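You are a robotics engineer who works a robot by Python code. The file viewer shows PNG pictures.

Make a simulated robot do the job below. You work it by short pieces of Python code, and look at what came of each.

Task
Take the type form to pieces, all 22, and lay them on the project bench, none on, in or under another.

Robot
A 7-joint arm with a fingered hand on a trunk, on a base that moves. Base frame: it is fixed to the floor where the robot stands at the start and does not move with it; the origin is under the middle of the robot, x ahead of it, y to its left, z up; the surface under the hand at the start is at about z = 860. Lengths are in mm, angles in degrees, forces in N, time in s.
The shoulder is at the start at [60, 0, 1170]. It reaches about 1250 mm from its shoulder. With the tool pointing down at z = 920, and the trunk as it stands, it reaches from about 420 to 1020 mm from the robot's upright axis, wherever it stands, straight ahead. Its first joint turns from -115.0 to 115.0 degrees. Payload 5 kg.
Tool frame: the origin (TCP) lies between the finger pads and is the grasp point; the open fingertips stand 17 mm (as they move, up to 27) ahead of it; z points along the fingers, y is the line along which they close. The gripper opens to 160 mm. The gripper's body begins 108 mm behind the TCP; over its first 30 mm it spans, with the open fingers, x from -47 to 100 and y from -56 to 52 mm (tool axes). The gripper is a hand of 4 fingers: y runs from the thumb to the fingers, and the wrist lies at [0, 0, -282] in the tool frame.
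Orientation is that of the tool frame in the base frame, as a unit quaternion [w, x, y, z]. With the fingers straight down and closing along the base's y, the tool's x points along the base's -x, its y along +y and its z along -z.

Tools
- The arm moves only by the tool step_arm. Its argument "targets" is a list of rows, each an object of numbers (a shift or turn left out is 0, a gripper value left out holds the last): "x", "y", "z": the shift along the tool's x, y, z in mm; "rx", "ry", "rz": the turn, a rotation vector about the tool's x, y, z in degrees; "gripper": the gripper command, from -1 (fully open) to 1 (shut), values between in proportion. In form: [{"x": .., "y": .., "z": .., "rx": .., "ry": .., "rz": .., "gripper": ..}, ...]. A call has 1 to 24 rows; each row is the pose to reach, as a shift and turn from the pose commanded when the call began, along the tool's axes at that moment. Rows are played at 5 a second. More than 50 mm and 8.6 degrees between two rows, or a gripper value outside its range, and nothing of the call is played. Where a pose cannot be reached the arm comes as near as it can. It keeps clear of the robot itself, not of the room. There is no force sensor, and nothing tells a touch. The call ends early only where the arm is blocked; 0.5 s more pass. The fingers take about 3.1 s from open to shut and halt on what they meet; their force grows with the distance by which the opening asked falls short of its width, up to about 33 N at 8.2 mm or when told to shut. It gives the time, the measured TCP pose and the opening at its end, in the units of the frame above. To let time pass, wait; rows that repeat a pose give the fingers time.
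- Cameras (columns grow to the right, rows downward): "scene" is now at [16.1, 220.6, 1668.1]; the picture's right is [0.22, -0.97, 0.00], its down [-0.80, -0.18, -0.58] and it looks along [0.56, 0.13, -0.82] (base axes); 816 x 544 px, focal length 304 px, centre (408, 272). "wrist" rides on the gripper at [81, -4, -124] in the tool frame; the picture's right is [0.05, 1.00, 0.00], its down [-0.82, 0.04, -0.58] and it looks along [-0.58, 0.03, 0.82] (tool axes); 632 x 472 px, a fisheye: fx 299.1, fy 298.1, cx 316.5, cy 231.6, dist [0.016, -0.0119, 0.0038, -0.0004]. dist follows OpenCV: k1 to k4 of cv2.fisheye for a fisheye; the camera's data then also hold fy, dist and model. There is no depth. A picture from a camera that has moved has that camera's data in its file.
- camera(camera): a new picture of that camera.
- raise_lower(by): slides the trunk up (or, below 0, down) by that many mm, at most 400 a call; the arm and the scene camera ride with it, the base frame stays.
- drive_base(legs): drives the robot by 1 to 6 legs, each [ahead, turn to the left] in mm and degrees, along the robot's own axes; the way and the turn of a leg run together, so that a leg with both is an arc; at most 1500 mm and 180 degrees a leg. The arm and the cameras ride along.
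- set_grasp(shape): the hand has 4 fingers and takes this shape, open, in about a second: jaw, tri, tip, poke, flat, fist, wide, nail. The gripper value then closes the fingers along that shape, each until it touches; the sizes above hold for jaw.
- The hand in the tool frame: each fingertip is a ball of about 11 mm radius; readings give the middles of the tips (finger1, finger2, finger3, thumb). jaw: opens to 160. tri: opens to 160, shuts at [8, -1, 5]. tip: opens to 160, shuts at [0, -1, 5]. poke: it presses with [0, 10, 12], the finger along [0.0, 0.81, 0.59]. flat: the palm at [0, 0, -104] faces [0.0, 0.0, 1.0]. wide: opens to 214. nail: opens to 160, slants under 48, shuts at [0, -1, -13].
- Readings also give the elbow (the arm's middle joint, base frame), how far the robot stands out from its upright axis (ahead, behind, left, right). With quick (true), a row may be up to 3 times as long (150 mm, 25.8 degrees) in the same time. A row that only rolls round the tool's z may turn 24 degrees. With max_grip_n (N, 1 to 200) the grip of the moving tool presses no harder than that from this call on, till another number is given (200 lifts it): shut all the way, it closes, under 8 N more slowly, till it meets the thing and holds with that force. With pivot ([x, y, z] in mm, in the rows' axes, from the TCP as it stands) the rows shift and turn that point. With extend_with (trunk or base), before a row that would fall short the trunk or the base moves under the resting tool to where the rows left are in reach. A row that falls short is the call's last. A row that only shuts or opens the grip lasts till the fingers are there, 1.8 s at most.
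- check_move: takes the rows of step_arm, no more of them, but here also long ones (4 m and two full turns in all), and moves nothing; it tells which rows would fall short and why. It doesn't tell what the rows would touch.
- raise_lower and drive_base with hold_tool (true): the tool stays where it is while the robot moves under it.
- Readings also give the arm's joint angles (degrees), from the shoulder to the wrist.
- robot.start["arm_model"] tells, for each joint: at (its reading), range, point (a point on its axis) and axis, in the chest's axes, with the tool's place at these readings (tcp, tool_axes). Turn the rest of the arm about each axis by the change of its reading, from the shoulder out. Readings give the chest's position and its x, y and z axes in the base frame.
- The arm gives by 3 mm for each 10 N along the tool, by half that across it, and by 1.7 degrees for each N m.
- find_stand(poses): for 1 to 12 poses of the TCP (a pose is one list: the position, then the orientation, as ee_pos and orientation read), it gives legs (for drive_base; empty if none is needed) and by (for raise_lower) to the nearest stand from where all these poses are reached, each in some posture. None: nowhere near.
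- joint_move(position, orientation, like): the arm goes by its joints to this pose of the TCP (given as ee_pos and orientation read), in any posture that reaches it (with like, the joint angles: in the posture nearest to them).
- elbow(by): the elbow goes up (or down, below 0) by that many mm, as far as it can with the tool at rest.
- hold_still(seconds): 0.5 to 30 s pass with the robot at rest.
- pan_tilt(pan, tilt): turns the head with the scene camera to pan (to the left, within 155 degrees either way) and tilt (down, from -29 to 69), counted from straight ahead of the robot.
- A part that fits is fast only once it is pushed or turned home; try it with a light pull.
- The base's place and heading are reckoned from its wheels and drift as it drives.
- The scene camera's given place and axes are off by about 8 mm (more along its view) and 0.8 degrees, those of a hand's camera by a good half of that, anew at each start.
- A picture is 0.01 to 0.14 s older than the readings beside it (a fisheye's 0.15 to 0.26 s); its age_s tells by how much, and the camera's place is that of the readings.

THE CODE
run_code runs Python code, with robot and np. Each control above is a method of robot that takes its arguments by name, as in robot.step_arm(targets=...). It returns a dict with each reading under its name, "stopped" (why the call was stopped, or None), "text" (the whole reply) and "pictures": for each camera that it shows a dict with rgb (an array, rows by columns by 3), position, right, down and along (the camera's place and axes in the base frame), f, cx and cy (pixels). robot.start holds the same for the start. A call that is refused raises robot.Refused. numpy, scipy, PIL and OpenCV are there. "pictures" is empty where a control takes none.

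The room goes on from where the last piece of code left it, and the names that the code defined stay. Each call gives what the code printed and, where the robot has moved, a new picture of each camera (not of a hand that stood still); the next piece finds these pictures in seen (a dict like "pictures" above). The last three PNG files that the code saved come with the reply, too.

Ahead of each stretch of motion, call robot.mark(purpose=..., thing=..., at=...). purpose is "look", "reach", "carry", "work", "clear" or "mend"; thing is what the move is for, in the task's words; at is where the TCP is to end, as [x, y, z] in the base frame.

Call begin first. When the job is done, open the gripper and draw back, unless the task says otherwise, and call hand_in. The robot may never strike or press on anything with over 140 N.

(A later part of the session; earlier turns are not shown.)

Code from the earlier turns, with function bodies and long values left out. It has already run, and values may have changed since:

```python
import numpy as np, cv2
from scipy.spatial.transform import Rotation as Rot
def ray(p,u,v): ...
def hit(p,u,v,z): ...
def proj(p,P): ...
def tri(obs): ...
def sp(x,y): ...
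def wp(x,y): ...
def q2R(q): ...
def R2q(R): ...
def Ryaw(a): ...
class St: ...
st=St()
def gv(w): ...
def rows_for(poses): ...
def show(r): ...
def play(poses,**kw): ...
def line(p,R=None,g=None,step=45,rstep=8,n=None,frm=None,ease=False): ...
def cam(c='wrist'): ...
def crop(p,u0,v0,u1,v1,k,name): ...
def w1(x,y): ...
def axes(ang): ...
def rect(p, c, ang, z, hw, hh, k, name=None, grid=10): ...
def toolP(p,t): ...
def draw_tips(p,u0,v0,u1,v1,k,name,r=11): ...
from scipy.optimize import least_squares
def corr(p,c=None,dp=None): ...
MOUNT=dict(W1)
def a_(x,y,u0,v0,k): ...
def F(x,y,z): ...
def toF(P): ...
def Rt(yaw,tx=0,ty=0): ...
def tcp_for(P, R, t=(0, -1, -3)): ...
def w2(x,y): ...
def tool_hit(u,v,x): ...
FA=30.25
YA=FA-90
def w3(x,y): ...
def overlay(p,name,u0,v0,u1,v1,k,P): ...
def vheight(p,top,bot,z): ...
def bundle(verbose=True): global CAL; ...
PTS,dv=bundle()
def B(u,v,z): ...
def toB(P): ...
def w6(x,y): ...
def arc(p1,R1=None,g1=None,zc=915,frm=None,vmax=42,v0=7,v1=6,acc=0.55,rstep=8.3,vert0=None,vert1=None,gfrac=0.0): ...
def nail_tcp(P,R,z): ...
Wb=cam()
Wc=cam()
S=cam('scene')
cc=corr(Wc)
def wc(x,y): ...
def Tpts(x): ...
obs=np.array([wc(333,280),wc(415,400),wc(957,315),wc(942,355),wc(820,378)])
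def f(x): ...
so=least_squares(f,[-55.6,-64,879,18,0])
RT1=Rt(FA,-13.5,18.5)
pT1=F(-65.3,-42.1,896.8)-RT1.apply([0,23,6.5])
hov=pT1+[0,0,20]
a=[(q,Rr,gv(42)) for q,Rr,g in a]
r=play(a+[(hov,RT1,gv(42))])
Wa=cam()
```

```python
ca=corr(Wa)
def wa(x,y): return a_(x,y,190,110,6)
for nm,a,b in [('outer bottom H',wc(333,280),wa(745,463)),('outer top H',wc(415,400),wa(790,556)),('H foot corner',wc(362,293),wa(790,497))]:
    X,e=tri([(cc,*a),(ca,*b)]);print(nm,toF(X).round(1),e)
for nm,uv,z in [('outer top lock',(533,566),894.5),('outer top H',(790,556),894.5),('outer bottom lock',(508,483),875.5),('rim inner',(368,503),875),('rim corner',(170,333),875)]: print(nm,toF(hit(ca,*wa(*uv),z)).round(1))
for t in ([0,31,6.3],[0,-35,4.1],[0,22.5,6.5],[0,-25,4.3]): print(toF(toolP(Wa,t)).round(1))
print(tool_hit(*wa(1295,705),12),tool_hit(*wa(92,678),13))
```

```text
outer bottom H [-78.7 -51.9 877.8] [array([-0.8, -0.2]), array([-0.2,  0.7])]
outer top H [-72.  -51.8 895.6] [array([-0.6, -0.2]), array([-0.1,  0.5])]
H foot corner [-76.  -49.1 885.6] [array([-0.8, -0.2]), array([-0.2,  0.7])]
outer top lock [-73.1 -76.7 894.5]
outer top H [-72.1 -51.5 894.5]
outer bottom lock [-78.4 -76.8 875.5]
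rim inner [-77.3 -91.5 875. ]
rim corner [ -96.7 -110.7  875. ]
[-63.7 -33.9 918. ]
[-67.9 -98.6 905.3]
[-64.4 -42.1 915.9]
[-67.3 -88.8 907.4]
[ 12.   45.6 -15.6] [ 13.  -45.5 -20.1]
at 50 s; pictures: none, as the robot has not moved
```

```python
pg=pT1+F(-1.2,0.6,0)-F(0,0,0)
G=gv(42)
r=play([(pg+[0,0,9],RT1,G),(pg+[0,0,2],RT1,G),(pg,RT1,gv(38)),(pg,RT1,1)],max_grip_n=8);print(r['fingertips'])
Wa=cam();crop(Wa,190,130,430,300,6,'a.png')
robot.mark(purpose='carry',thing='letter T of the type form',at=B(480,-120,880).tolist())
r=play([(pg+[0,0,dz],RT1,1) for dz in (4,11,20,30)]);print(r['fingertips'])
Wb=cam();crop(Wb,190,130,430,300,6,'b.png')
```

```text
t 51.9 pos [481.0, 107.6, 899.9] err [-0.6  1.2  2.2] rot err [ 0.18 -0.11 -0.23] open 29.5 stop None
[[30.7, 104.7, -0.6], [-0.2, 19.0, 4.2], [-30.2, 104.9, 0.1], [-0.3, -25.1, 3.2]]
t 53.2 pos [481.8, 106.7, 927.0] err [ 0.2  0.3 -0.7] rot err [ 0.09 -0.15 -0.1 ] open 12.2 stop None
[[30.6, 124.4, -14.7], [0.3, 15.6, 5.9], [-30.1, 123.4, -15.2], [0.6, -20.0, 3.7]]
at 53 s; pictures: scene, wrist, a.png, b.png
```

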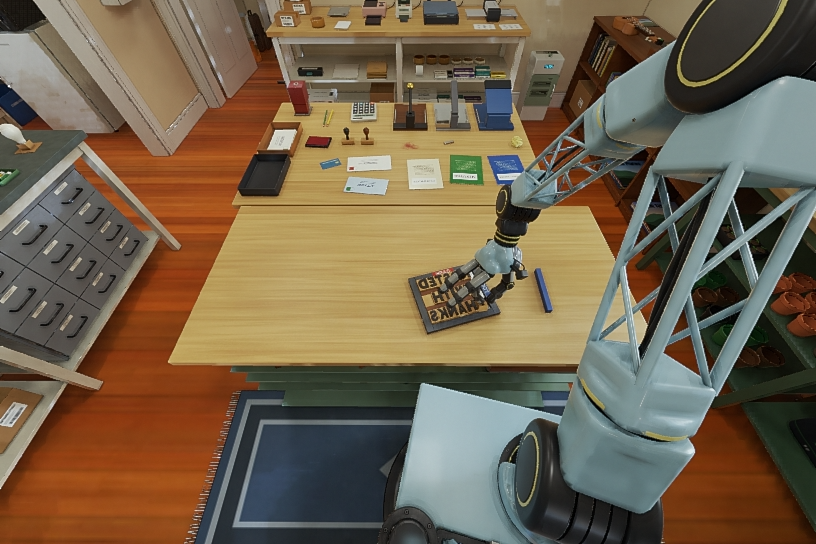

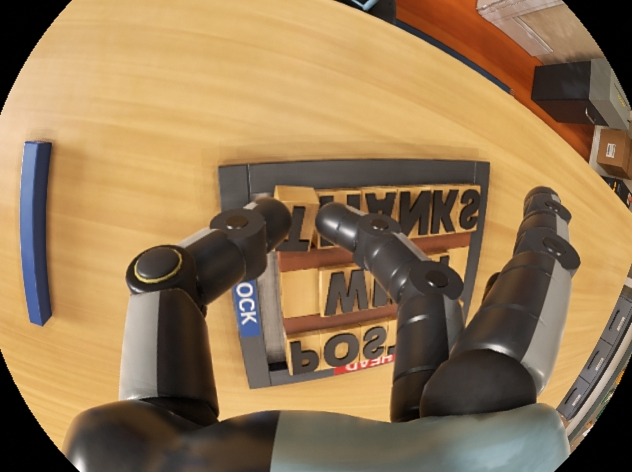

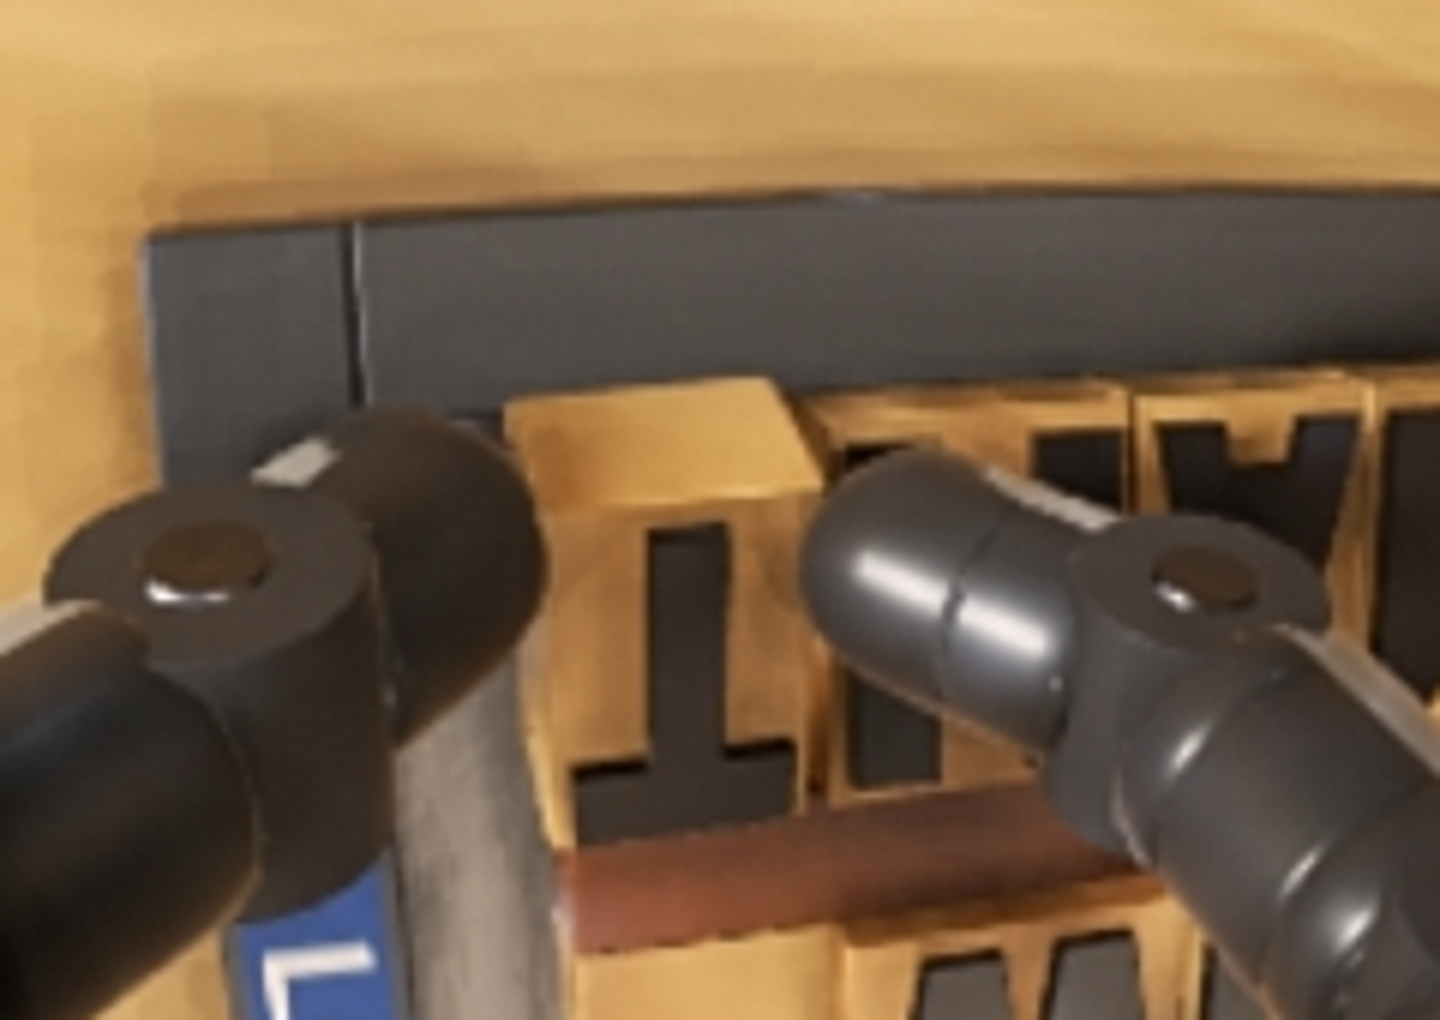

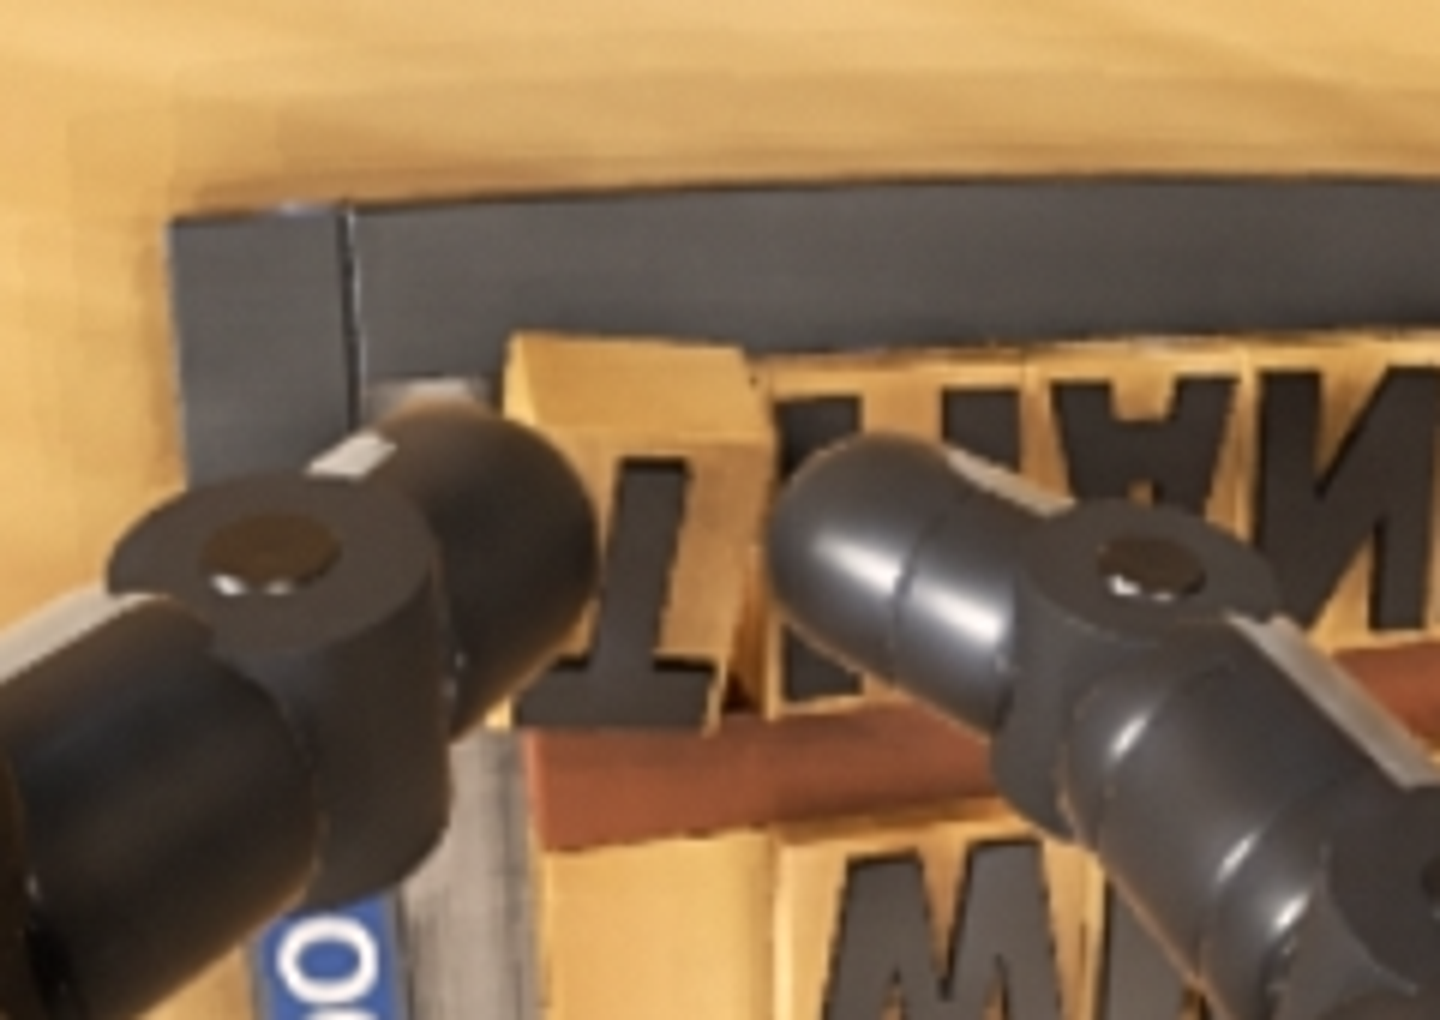

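```python
cb=corr(Wb)
def wb(x,y): return a_(x,y,190,130,6)
for nm,uv,z in [('rim inner',(363,385),875),('rim corner',(170,225),875),('H corner',(768,368),883.5),('reglet end',(527,732),878.2)]: print(nm,toF(hit(cb,*wb(*uv),z)).round(1))
L=np.array([[-20,-13.1,-10.2],[-20,13.1,-10.2],[-20,-13.1,10.2],[-20,13.1,10.2],[20,13.1,10.2],[-17.6,-3.6,12.4],[-17.6,3.6,12.4],[17.6,-10.9,12.4],[17.6,10.9,12.4]])
obs=np.array([wb(*v) for v in [(512,335),(742,348),(537,425),(775,438),(713,734),(618,462),(690,465),(515,722),(703,725)]])
def boxpts(x,L):
    Rl=Rot.from_euler('ZYX',x[3:6],degrees=True)
    return np.array([F(*(Rl.apply(l)+x[:3])) for l in L]),Rl
def f(x):
    P,Rl=boxpts(x,L)
    lo=min(Rl.apply([20,s_,-10.2])[2]+x[2] for s_ in(-13.1,13.1))
    return np.concatenate([(proj(cb,P)-obs).ravel()/.6,[(lo-863)/1.5]])
so=least_squares(f,[-55.6,-66,879,-8,18,0]);print(so.x.round(1),so.fun.round(1))
print(toF(boxpts(so.x,L)[0]).round(1))
```

```text
rim inner [-76.8 -91.4 875. ]
rim corner [ -96.1 -111.   875. ]
H corner [-76.8 -48.  883.5]
reglet end [-35.8 -76.2 878.2]
[-5.740e+01 -6.450e+01  8.764e+02 -7.900e+00  1.990e+01 -6.000e-01] [ 0.2 -0.8 -0.1 -0.3 -2.  -0.   1.1  0.2  0.4 -0.4  0.9 -0.3  0.1 -0.2
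 -0.3  1.  -0.1  1.  -2.1]
[[-81.2 -74.5 873.7]
 [-77.7 -48.5 873.5]
 [-74.3 -75.2 892.9]
 [-70.8 -49.3 892.6]
 [-33.5 -54.4 879. ]
 [-70.  -66.2 894.1]
 [-69.1 -59.1 894. ]
 [-38.2 -78.  882.1]
 [-35.3 -56.4 881.9]]
at 53 s; pictures: none, as the robot has not moved
```

```python
RT2=Rt(FA,-8.5,18.5);w=38;G=gv(w)
def byfinger(x,y,z,R,w): return F(x,y,z)-R.apply([0,w/2+10.2,6.3])
robot.mark(purpose='mend',thing='letter T of the type form',at=byfinger(-67,-58.5,892.5,RT2,w).round(1).tolist())
path=[(-66.5,-35,922),(-66.5,-34.5,914),(-66.5,-34.5,905),(-66.5,-35.5,899),(-66.5,-42,898.5),(-66.5,-49,897.5),(-66.8,-55,894.8),(-67,-58.5,892.8)]
r=play([(byfinger(*q,RT2,w),RT2,G) for q in path],max_grip_n=4);print(r['fingertips'])
Wa=cam();draw_tips(corr(Wa),190,130,430,300,6,'a.png')
for t in r['fingertips'][1::2]: print(toF(toolP(Wa,t)).round(1))
```

```text
t 55.5 pos [491.8, 89.9, 902.3] err [-1.2  3.4  7.7] rot err [1.14 0.43 0.13] open 43.0 stop None
[[30.7, 123.5, -15.0], [-0.4, 35.7, 6.0], [-30.1, 123.4, -15.2], [0.4, -31.9, 4.7]]
[-65.6 -48.6 902.3]
[ -68.9 -115.5  892.9]
at 56 s; pictures: scene, wrist, a.png
```

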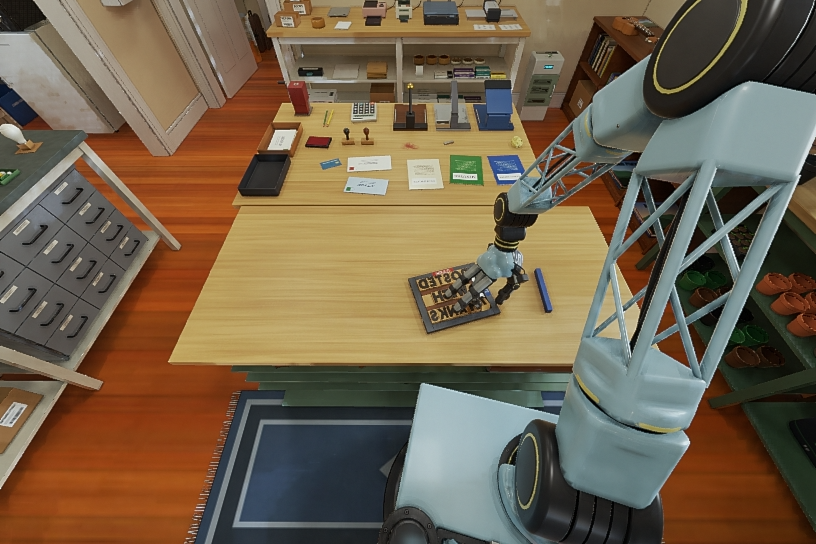

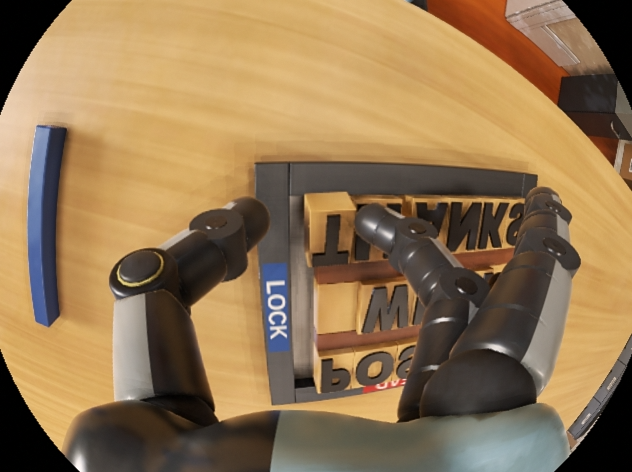

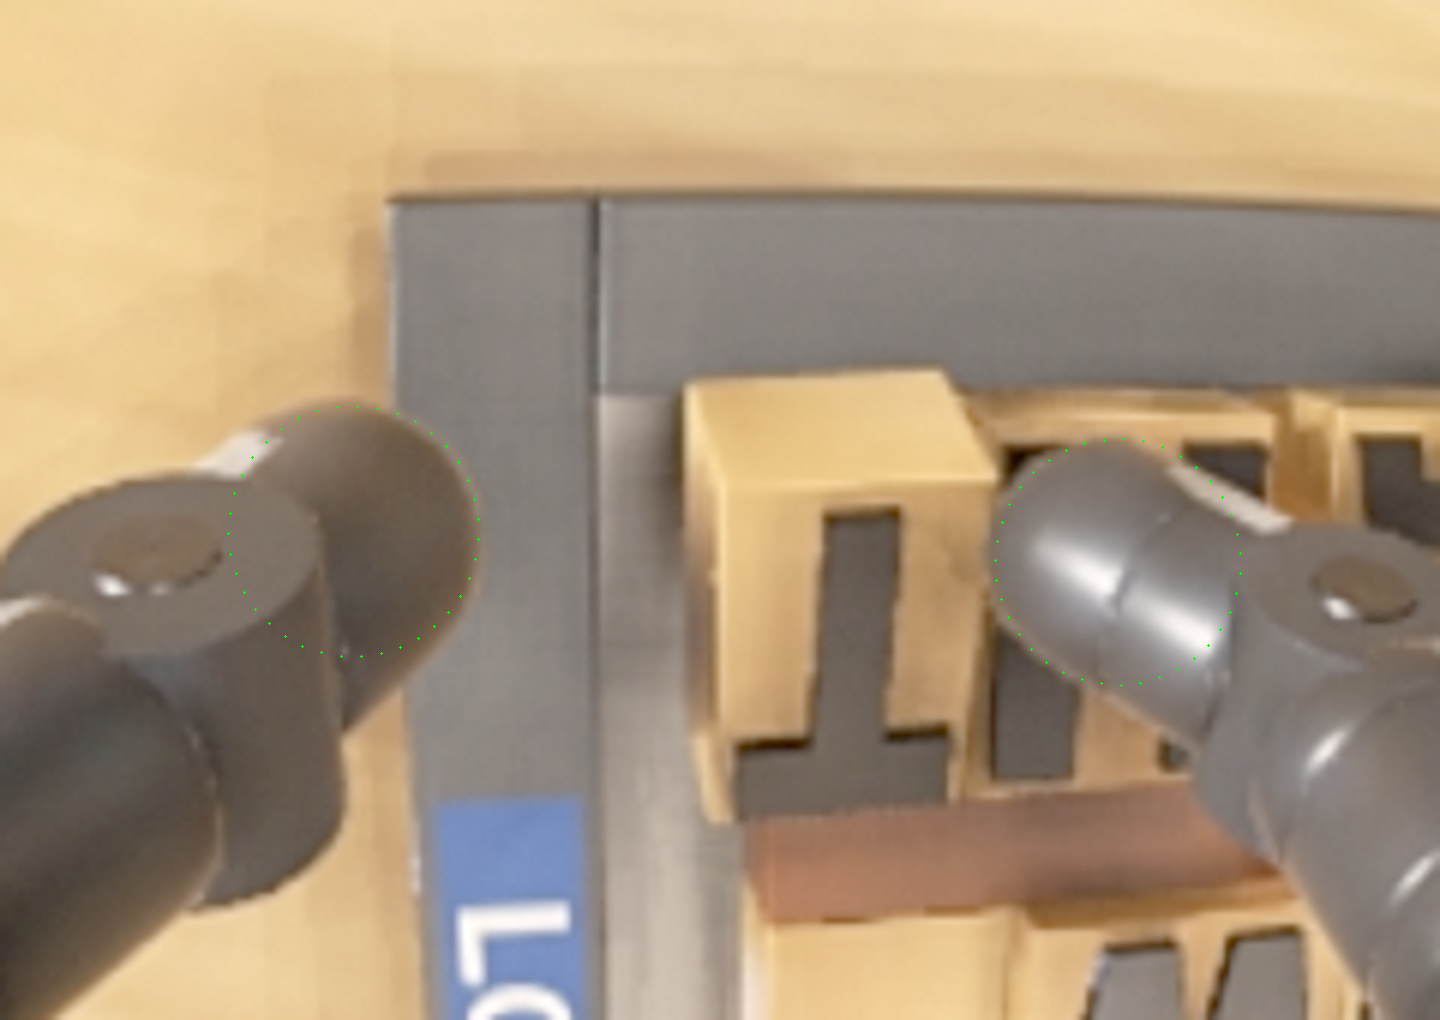

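```python
W7=cam()
crop(W7,245,150,565,420,4.5,'a.png')
print(W7['position'],Wa['position'])
```

```text
[ 471.8   47.4 1042.2] [ 471.8   47.4 1042.2]
at 56 s; pictures: a.png
```

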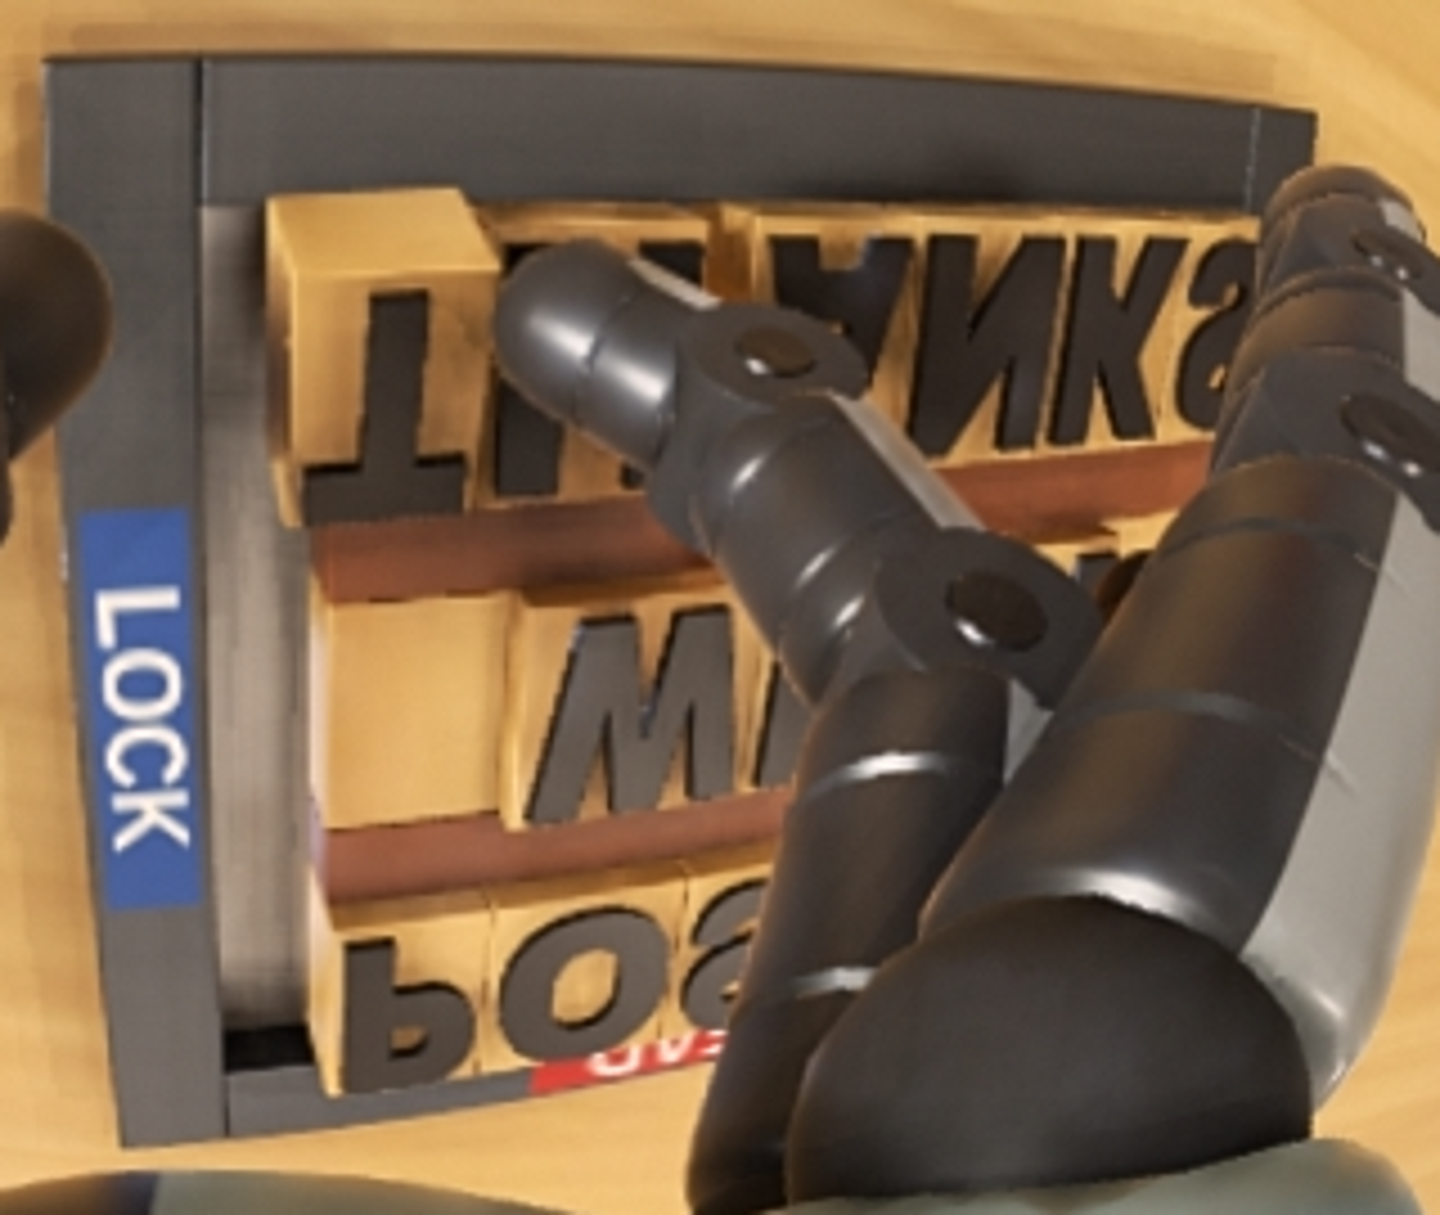

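```python
def w7(x,y): return a_(x,y,245,150,4.5)
o7={'ch_nr':(46,60),'j_nr':(203,59),'j_nl':(1255,109),'ch_nl':(1316,114),'ch_fr':(122,1147),'j_fr':(228,1136),'lab1':(81,512),'lab2':(188,508),'lab3':(203,904),'q3':(329,603),'q4':(326,829),'Pf1':(345,941),'Pf2':(392,938),'Wf1':(581,620)}
def pnp(p,obs,prior=3.):
    c=corr(p)
    def f(x):
        q=corr(c,np.concatenate([[0,0,0],x[3:]]),dp=x[:3])
        return np.concatenate([(proj(q,np.array([o[0] for o in obs]))-np.array([o[1] for o in obs])).ravel()/.5,x[:3]/prior,x[3:]/.15])
    so=least_squares(f,np.zeros(6),loss='soft_l1');x=so.x
    print('shift',x.round(2),'rms',np.sqrt(np.mean(so.fun**2)).round(2))
    return corr(c,np.concatenate([[0,0,0],x[3:]]),dp=x[:3]),x
c7,x7=pnp(W7,[(PTS[k],w7(*v)) for k,v in o7.items()])
M=corr(MOUNT)
def tool2base(c,t):
    A=np.stack([M['right'],M['down'],M['along']]);Bm=np.stack([c['right'],c['down'],c['along']],1)
    return c['position']+Bm@(A@(np.asarray(t,float)-M['position']))
for t in r['fingertips'][1::2]: print(toF(tool2base(c7,t)).round(1))
L=np.array([[-20,-13.1,-10.2],[-20,13.1,-10.2],[-20,-13.1,10.2],[-20,13.1,10.2],[20,-13.1,10.2],[-17.6,-3.6,12.4],[-17.6,3.6,12.4],[17.6,-10.9,12.4],[17.6,10.9,12.4]])
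obs=np.array([w7(*v) for v in [(268,197),(458,188),(295,272),(498,263),(284,527),(370,297),(428,294),(303,526),(462,514)]])
def f(x):
    P,Rl=boxpts(x,L)
    ob=min(Rl.apply([-17,s_,-10.2])[2]+x[2] for s_ in(-13.1,13.1))
    return np.concatenate([(proj(c7,P)-obs).ravel()/.6,[(ob-875)/2]])
so=least_squares(f,[-55.6,-66,879,-8,18,0]);print(so.x.round(1),so.fun.round(1))
print(toF(boxpts(so.x,L)[0]).round(1))
for nm,uv,z in [('H far corner',(703,222),883.5),('A near corner',(752,215),883.5),('H face',(497,497),885.6)]: print(nm,toF(hit(c7,*w7(*uv),z)).round(1))
```

```text
shift [ 1.45 -0.26 -0.04 -0.03  0.05 -0.32] rms 0.84
[-64.5 -50.6 901.1]
[ -67.5 -117.5  891.8]
[-5.470e+01 -7.050e+01  8.771e+02  1.600e+00  1.710e+01  5.000e-01] [-0.4  0.1  0.6  0.4 -1.8  0.7  1.4 -0.  -0.1  0.9  0.4 -0.3  0.6 -0.4
 -0.1 -0.3 -0.6 -1.  -1.4]
[[-76.5 -84.1 873.1]
 [-77.1 -57.9 873.4]
 [-70.5 -84.1 892.6]
 [-71.1 -57.9 892.9]
 [-32.2 -83.  880.8]
 [-67.8 -74.6 894.1]
 [-67.9 -67.4 894.2]
 [-33.9 -80.9 883.7]
 [-34.5 -59.1 883.9]]
H far corner [-74.2 -26.1 883.5]
A near corner [-75.1 -18.6 883.5]
H face [-37.  -54.6 885.6]
at 56 s; pictures: none, as the robot has not moved
```

```python
off=np.array([-1,1,1.3])
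def fp(x,y,z): return (byfinger(*(np.array([x,y,z])+off),RT2,w),RT2,G)
robot.mark(purpose='mend',thing='letter T of the type form',at=fp(-86,-71,906.6)[0].round(1).tolist())
path=[(-65,-52,906),(-60,-62,912),(-55.9,-70.8,909),(-55.9,-70.8,903),(-55.9,-70.8,900.9),(-59.9,-70.8,902.8),(-64,-70.8,904.8),(-68,-70.8,906.4),(-73,-70.8,906.6),(-78,-70.8,906.6)]
r=play([fp(*q) for q in path]);print(r['fingertips'])
Wa=cam();crop(Wa,220,130,460,330,6,'a.png')
for t in r['fingertips'][1::2]: print(toF(toolP(Wa,t)).round(1))
```

```text
t 58.0 pos [488.5, 71.7, 912.5] err [0.2 1.  2.8] rot err [ 0.12  0.06 -0.05] open 38.8 stop None
[[30.7, 123.5, -15.0], [0.2, 29.9, 5.9], [-30.1, 123.4, -15.2], [0.4, -31.9, 4.7]]
[-78.3 -68.4 911.3]
[ -81.1 -129.7  903.7]
at 58 s; pictures: scene, wrist, a.png
```

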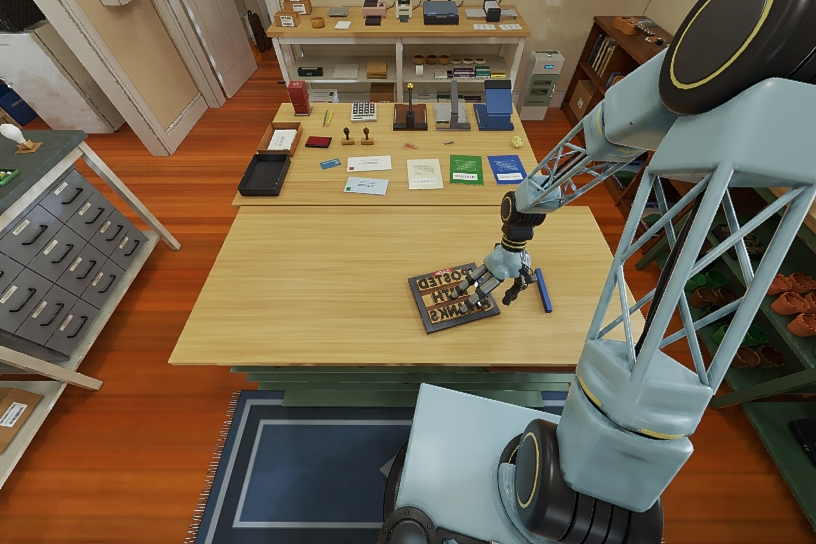

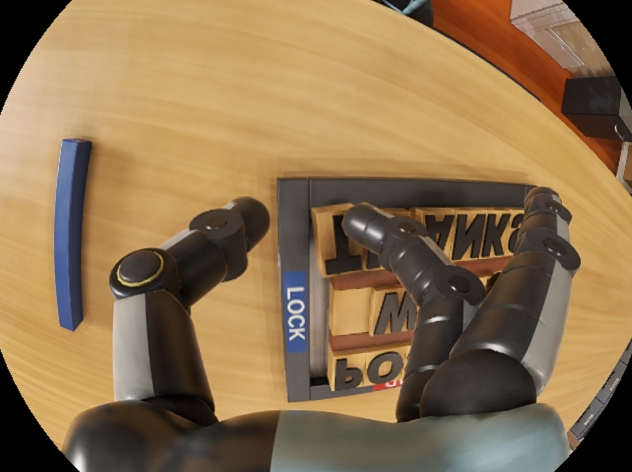

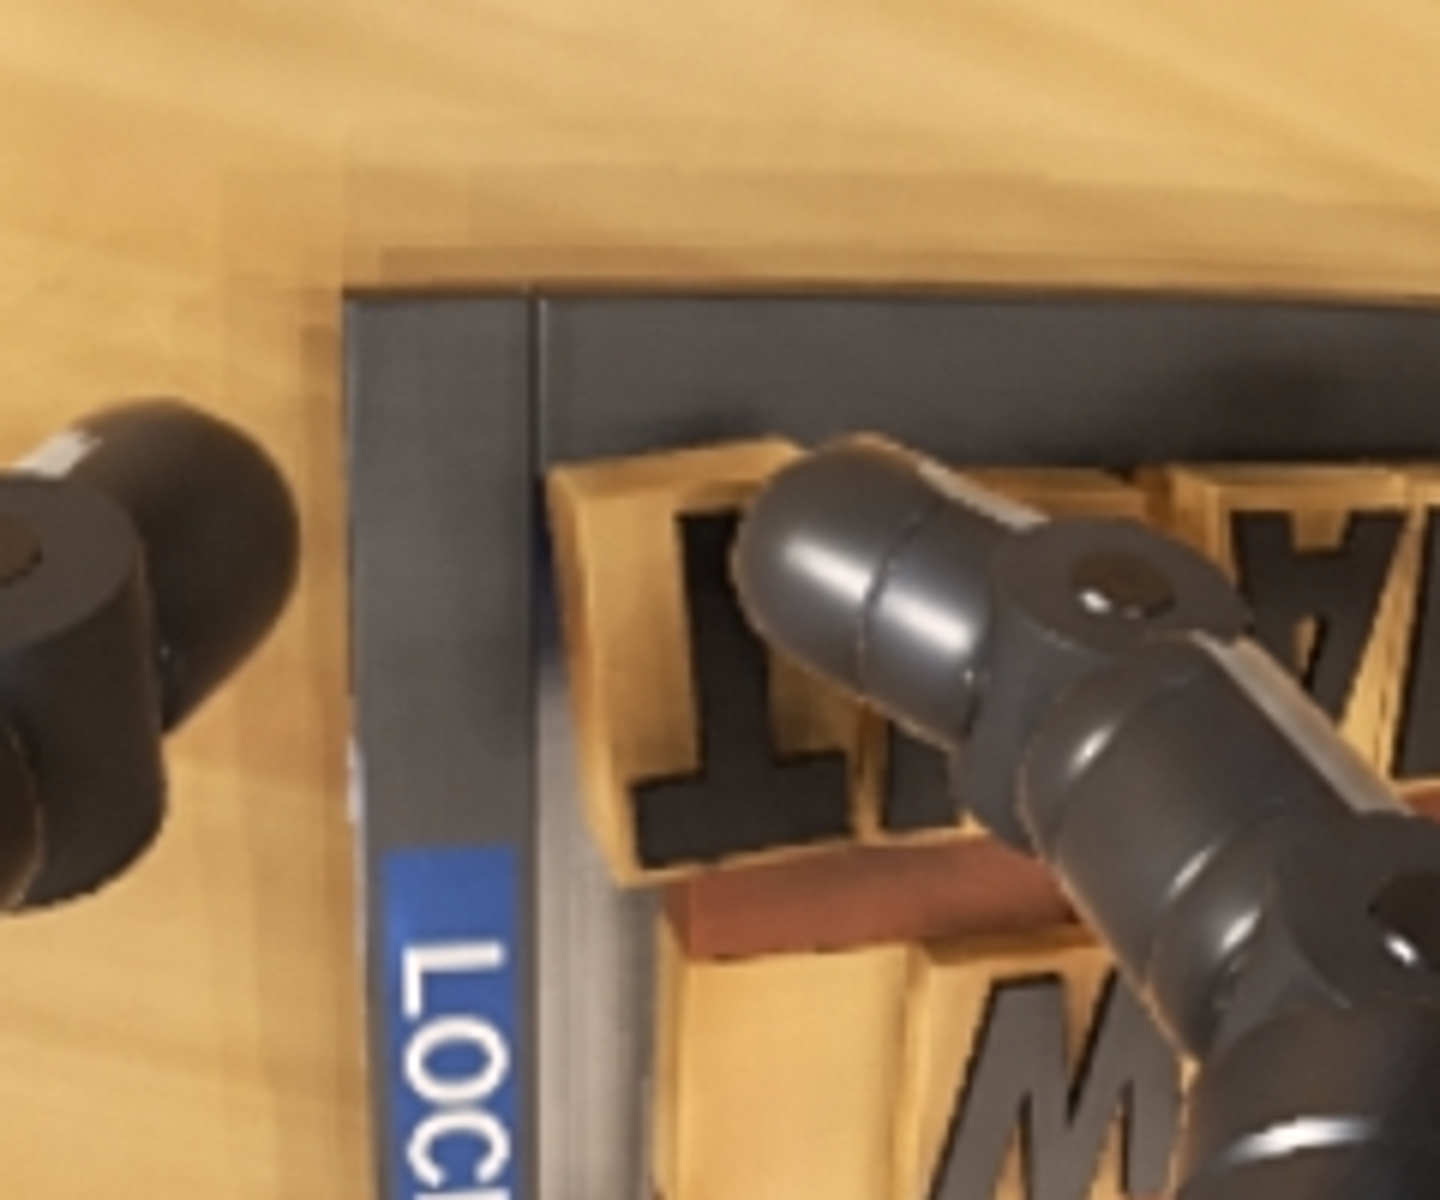

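```python
W8=cam()
def w8(x,y): return a_(x,y,220,130,6)
c8,x8=pnp(W8,[(PTS['ch_nr'],w8(346,295)),(PTS['j_nr'],w8(540,297)),(PTS['lab1'],w8(385,848)),(PTS['lab2'],w8(517,843)),(PTS['q3'],w8(690,963)),(PTS['Wf1'],w8(992,985)),(PTS['ch_fr'],(288.3,400.7))])
for t in r['fingertips'][1::2]: print(toF(tool2base(c8,t)).round(1))
L=np.array([[-20,-13.1,-10.2],[-20,13.1,-10.2],[-20,-13.1,10.2],[20,-13.1,10.2],[20,13.1,10.2],[-17.6,-3.6,12.4],[17.6,-10.9,12.4],[17.6,10.9,12.4],[9,-10.9,12.4],[9,10.9,12.4]])
obs=np.array([w8(*v) for v in [(550,468),(770,435),(578,503),(622,887),(862,845),(678,515),(640,868),(853,837),(632,790),(845,760)]])
def f(x):
    P,Rl=boxpts(x,L)
    ob=min(Rl.apply([-20,s_,-10.2])[2]+x[2] for s_ in(-13.1,13.1))
    return np.concatenate([(proj(c8,P)-obs).ravel()/.6,[(ob-875)/3]])
so=least_squares(f,[-55.6,-70,885,8,0,0]);print(so.x.round(1),so.fun.round(1))
print(toF(boxpts(so.x,L)[0]).round(1))
crop(W8,280,180,420,300,10,'a.png')
S=cam('scene');crop(S,440,260,540,340,12,'b.png')
```

```text
shift [ 2.06  1.33 -1.48 -0.08 -0.02 -0.07] rms 1.0
[-75.9 -69.1 910.5]
[ -78.5 -130.3  902.7]
[-58.2 -76.9 884.4   5.8  -3.1  -1.1] [-2.1  0.3  2.6  0.7 -0.4 -0.3 -1.1  0.3  0.5 -0.3  0.9  0.6  0.5  0.7
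 -1.1 -0.9  0.4  0.2 -0.2 -1.3 -0.7]
[[-76.2 -92.1 873.4]
 [-78.8 -66.  872.9]
 [-77.3 -91.8 893.8]
 [-37.6 -87.8 895.9]
 [-40.2 -61.8 895.4]
 [-76.  -82.1 895.9]
 [-40.3 -85.8 898. ]
 [-42.5 -64.2 897.5]
 [-48.9 -86.7 897.5]
 [-51.  -65.  897.1]]
at 58 s; pictures: a.png, b.png
```

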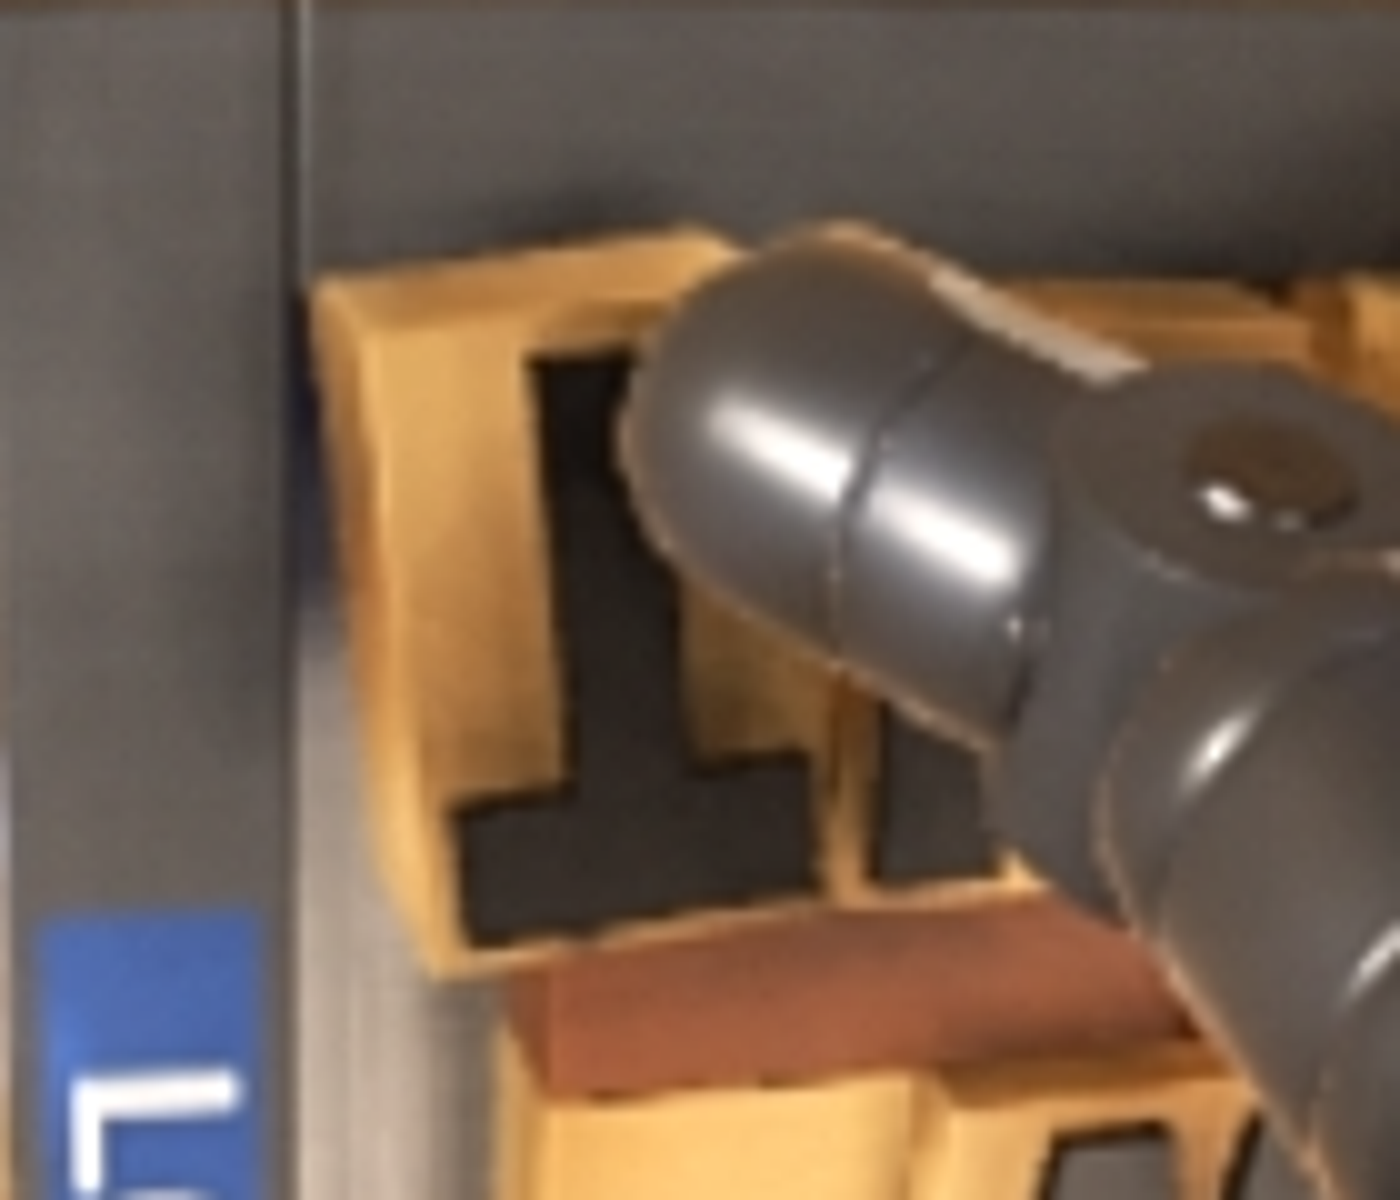

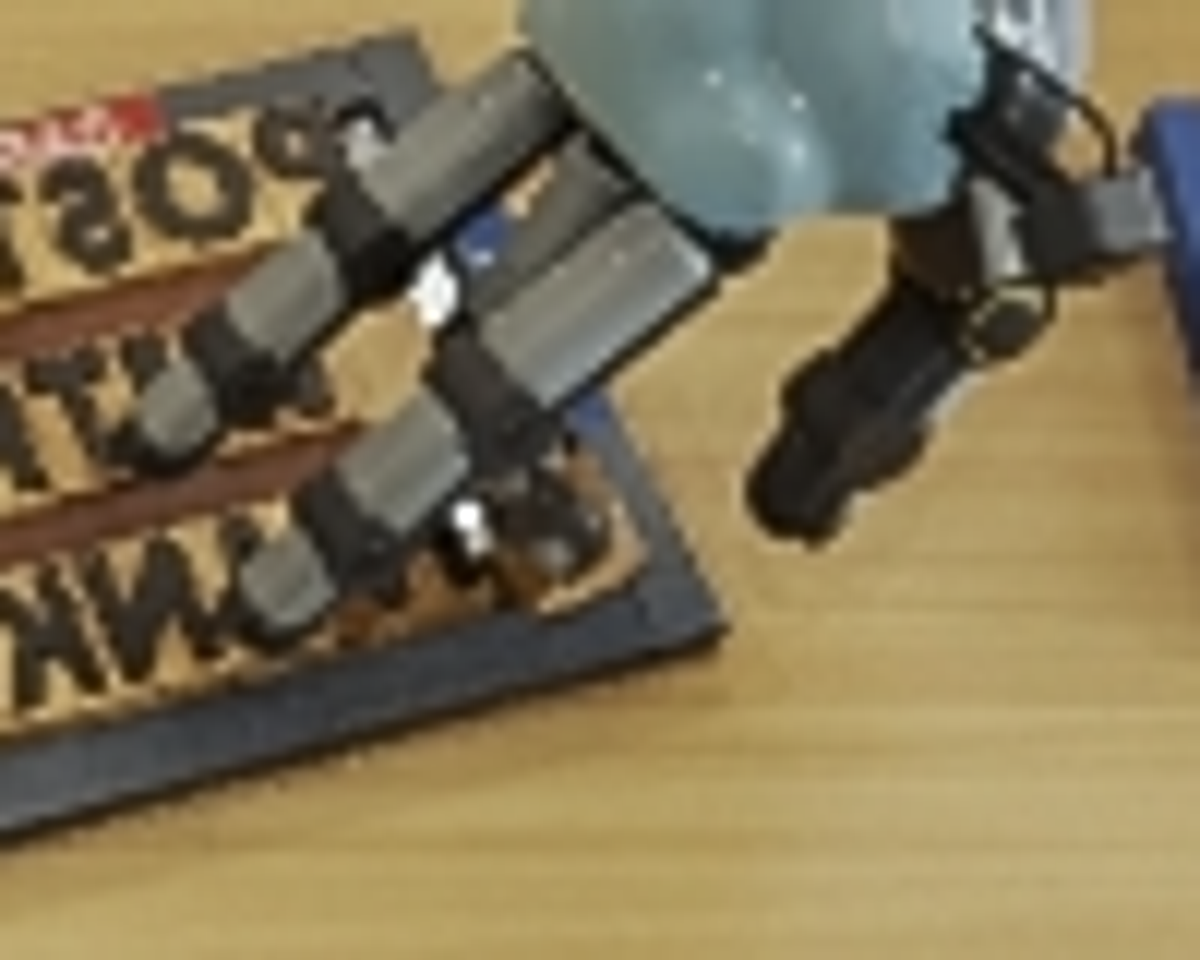

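```python
def w8b(x,y): return a_(x,y,280,180,10)
L=np.array([[-20,-13.1,-10.2],[-20,13.1,-10.2],[-20,-13.1,10.2],[20,-13.1,10.2],[20,13.1,10.2],[20,-13.1,-10.2],[-17.6,-3.6,12.4],[17.6,-10.9,12.4],[17.6,10.9,12.4],[9,-10.9,12.4],[9,10.9,12.4],[9,-3.6,12.4],[9,3.6,12.4]])
obs=np.array([w8b(*v) for v in [(312,284),(700,226),(370,338),(437,978),(830,912),(378,850),(533,362),(468,945),(818,890),(455,812),(808,765),(575,793),(697,775)]])
def f(x):
    P,Rl=boxpts(x,L)
    return (proj(c8,P)-obs).ravel()/.6
for z0 in (875,885):
    so=least_squares(f,[-55.6,-70,z0,8,10,0],loss='soft_l1');print(so.x.round(1),so.fun.round(1),np.sqrt(np.diag(np.linalg.inv(so.jac.T@so.jac))).round(1))
P=boxpts(so.x,L)[0];print(toF(P).round(1))
overlay(c8,'a.png',280,180,420,300,10,list(P)+[F(-75.6,y,875) for y in range(-92,-20,6)]+[F(-35.3,y,878.2) for y in range(-76,-20,6)]+[F(x,-92.6,875) for x in range(-75,-20,6)])
```

```text
[-5.790e+01 -7.640e+01  8.831e+02  5.700e+00 -2.500e+00 -2.000e-01] [ 0.  -0.7  1.   0.5 -0.9  0.1 -0.9 -0.7  1.5 -1.3 -0.4  1.4  0.8  0.4
  0.4  0.2 -0.6 -0.4  0.3  0.5 -0.2 -1.2  0.2  0.5 -0.9  0.3] [0.4 0.3 1.1 0.5 0.9 0.9]
[-5.790e+01 -7.640e+01  8.831e+02  5.700e+00 -2.500e+00 -2.000e-01] [ 0.  -0.7  1.   0.5 -0.9  0.1 -0.9 -0.7  1.5 -1.3 -0.4  1.4  0.8  0.4
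  0.4  0.2 -0.6 -0.4  0.3  0.5 -0.2 -1.2  0.2  0.5 -0.9  0.3] [0.4 0.3 1.1 0.5 0.9 0.9]
[[-76.  -91.4 872.1]
 [-78.6 -65.3 872. ]
 [-76.9 -91.4 892.5]
 [-37.2 -87.4 894.2]
 [-39.8 -61.3 894.1]
 [-36.3 -87.4 873.8]
 [-75.6 -81.7 894.8]
 [-39.9 -85.5 896.3]
 [-42.  -63.8 896.2]
 [-48.4 -86.3 895.9]
 [-50.6 -64.6 895.9]
 [-49.1 -79.1 895.9]
 [-49.8 -71.9 895.9]]
at 58 s; pictures: a.png
```

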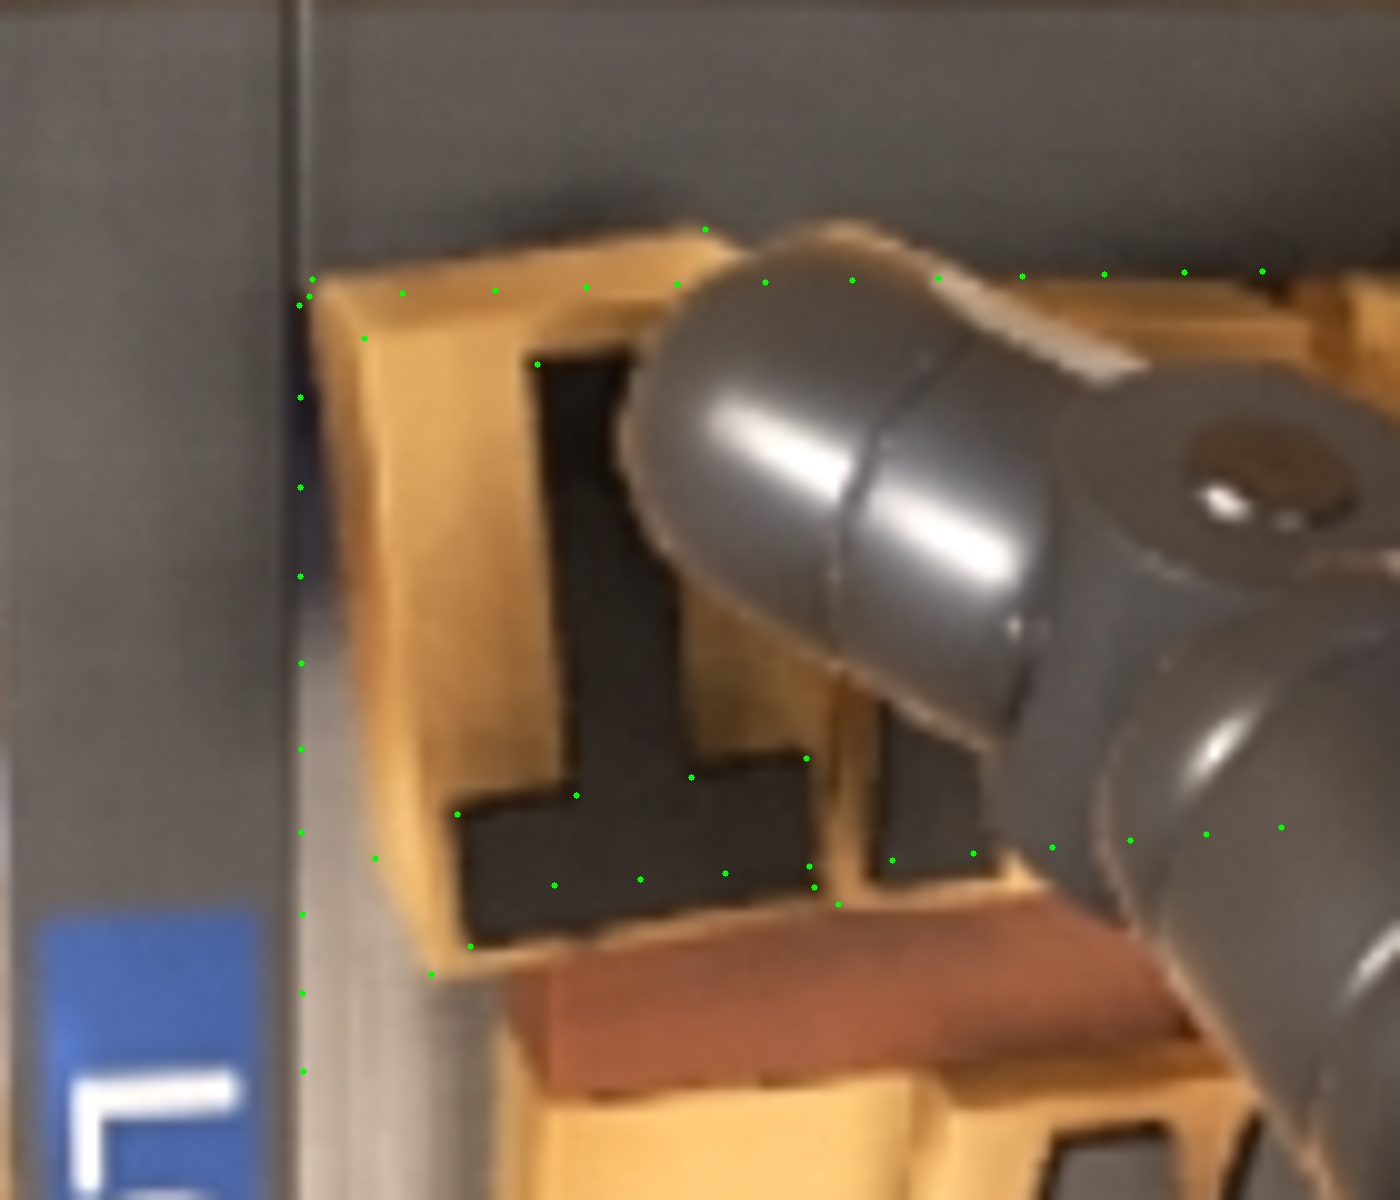

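```python
fc=st.p+st.R.apply([0,29.5,6.0]);R0=st.R
poses=[]
for a in (-6,-13,-20,-26):
    Rr=Rot.from_euler('z',a,degrees=True)*R0;poses.append((fc-Rr.apply([0,29.5,6.0]),Rr,G))
robot.mark(purpose='mend',thing='letter T of the type form',at=poses[-1][0].round(1).tolist())
r=play(poses);print(r['fingertips'])
W9=cam();crop(W9,260,160,440,320,8,'a.png')
```

```text
t 59.1 pos [475.2, 66.1, 912.0] err [-0.2 -0.4  2.3] rot err [0.1  0.01 0.03] open 37.9 stop None
[[30.7, 123.5, -15.0], [0.2, 29.9, 5.9], [-30.1, 123.4, -15.2], [0.4, -31.9, 4.7]]
at 59 s; pictures: scene, wrist, a.png
```

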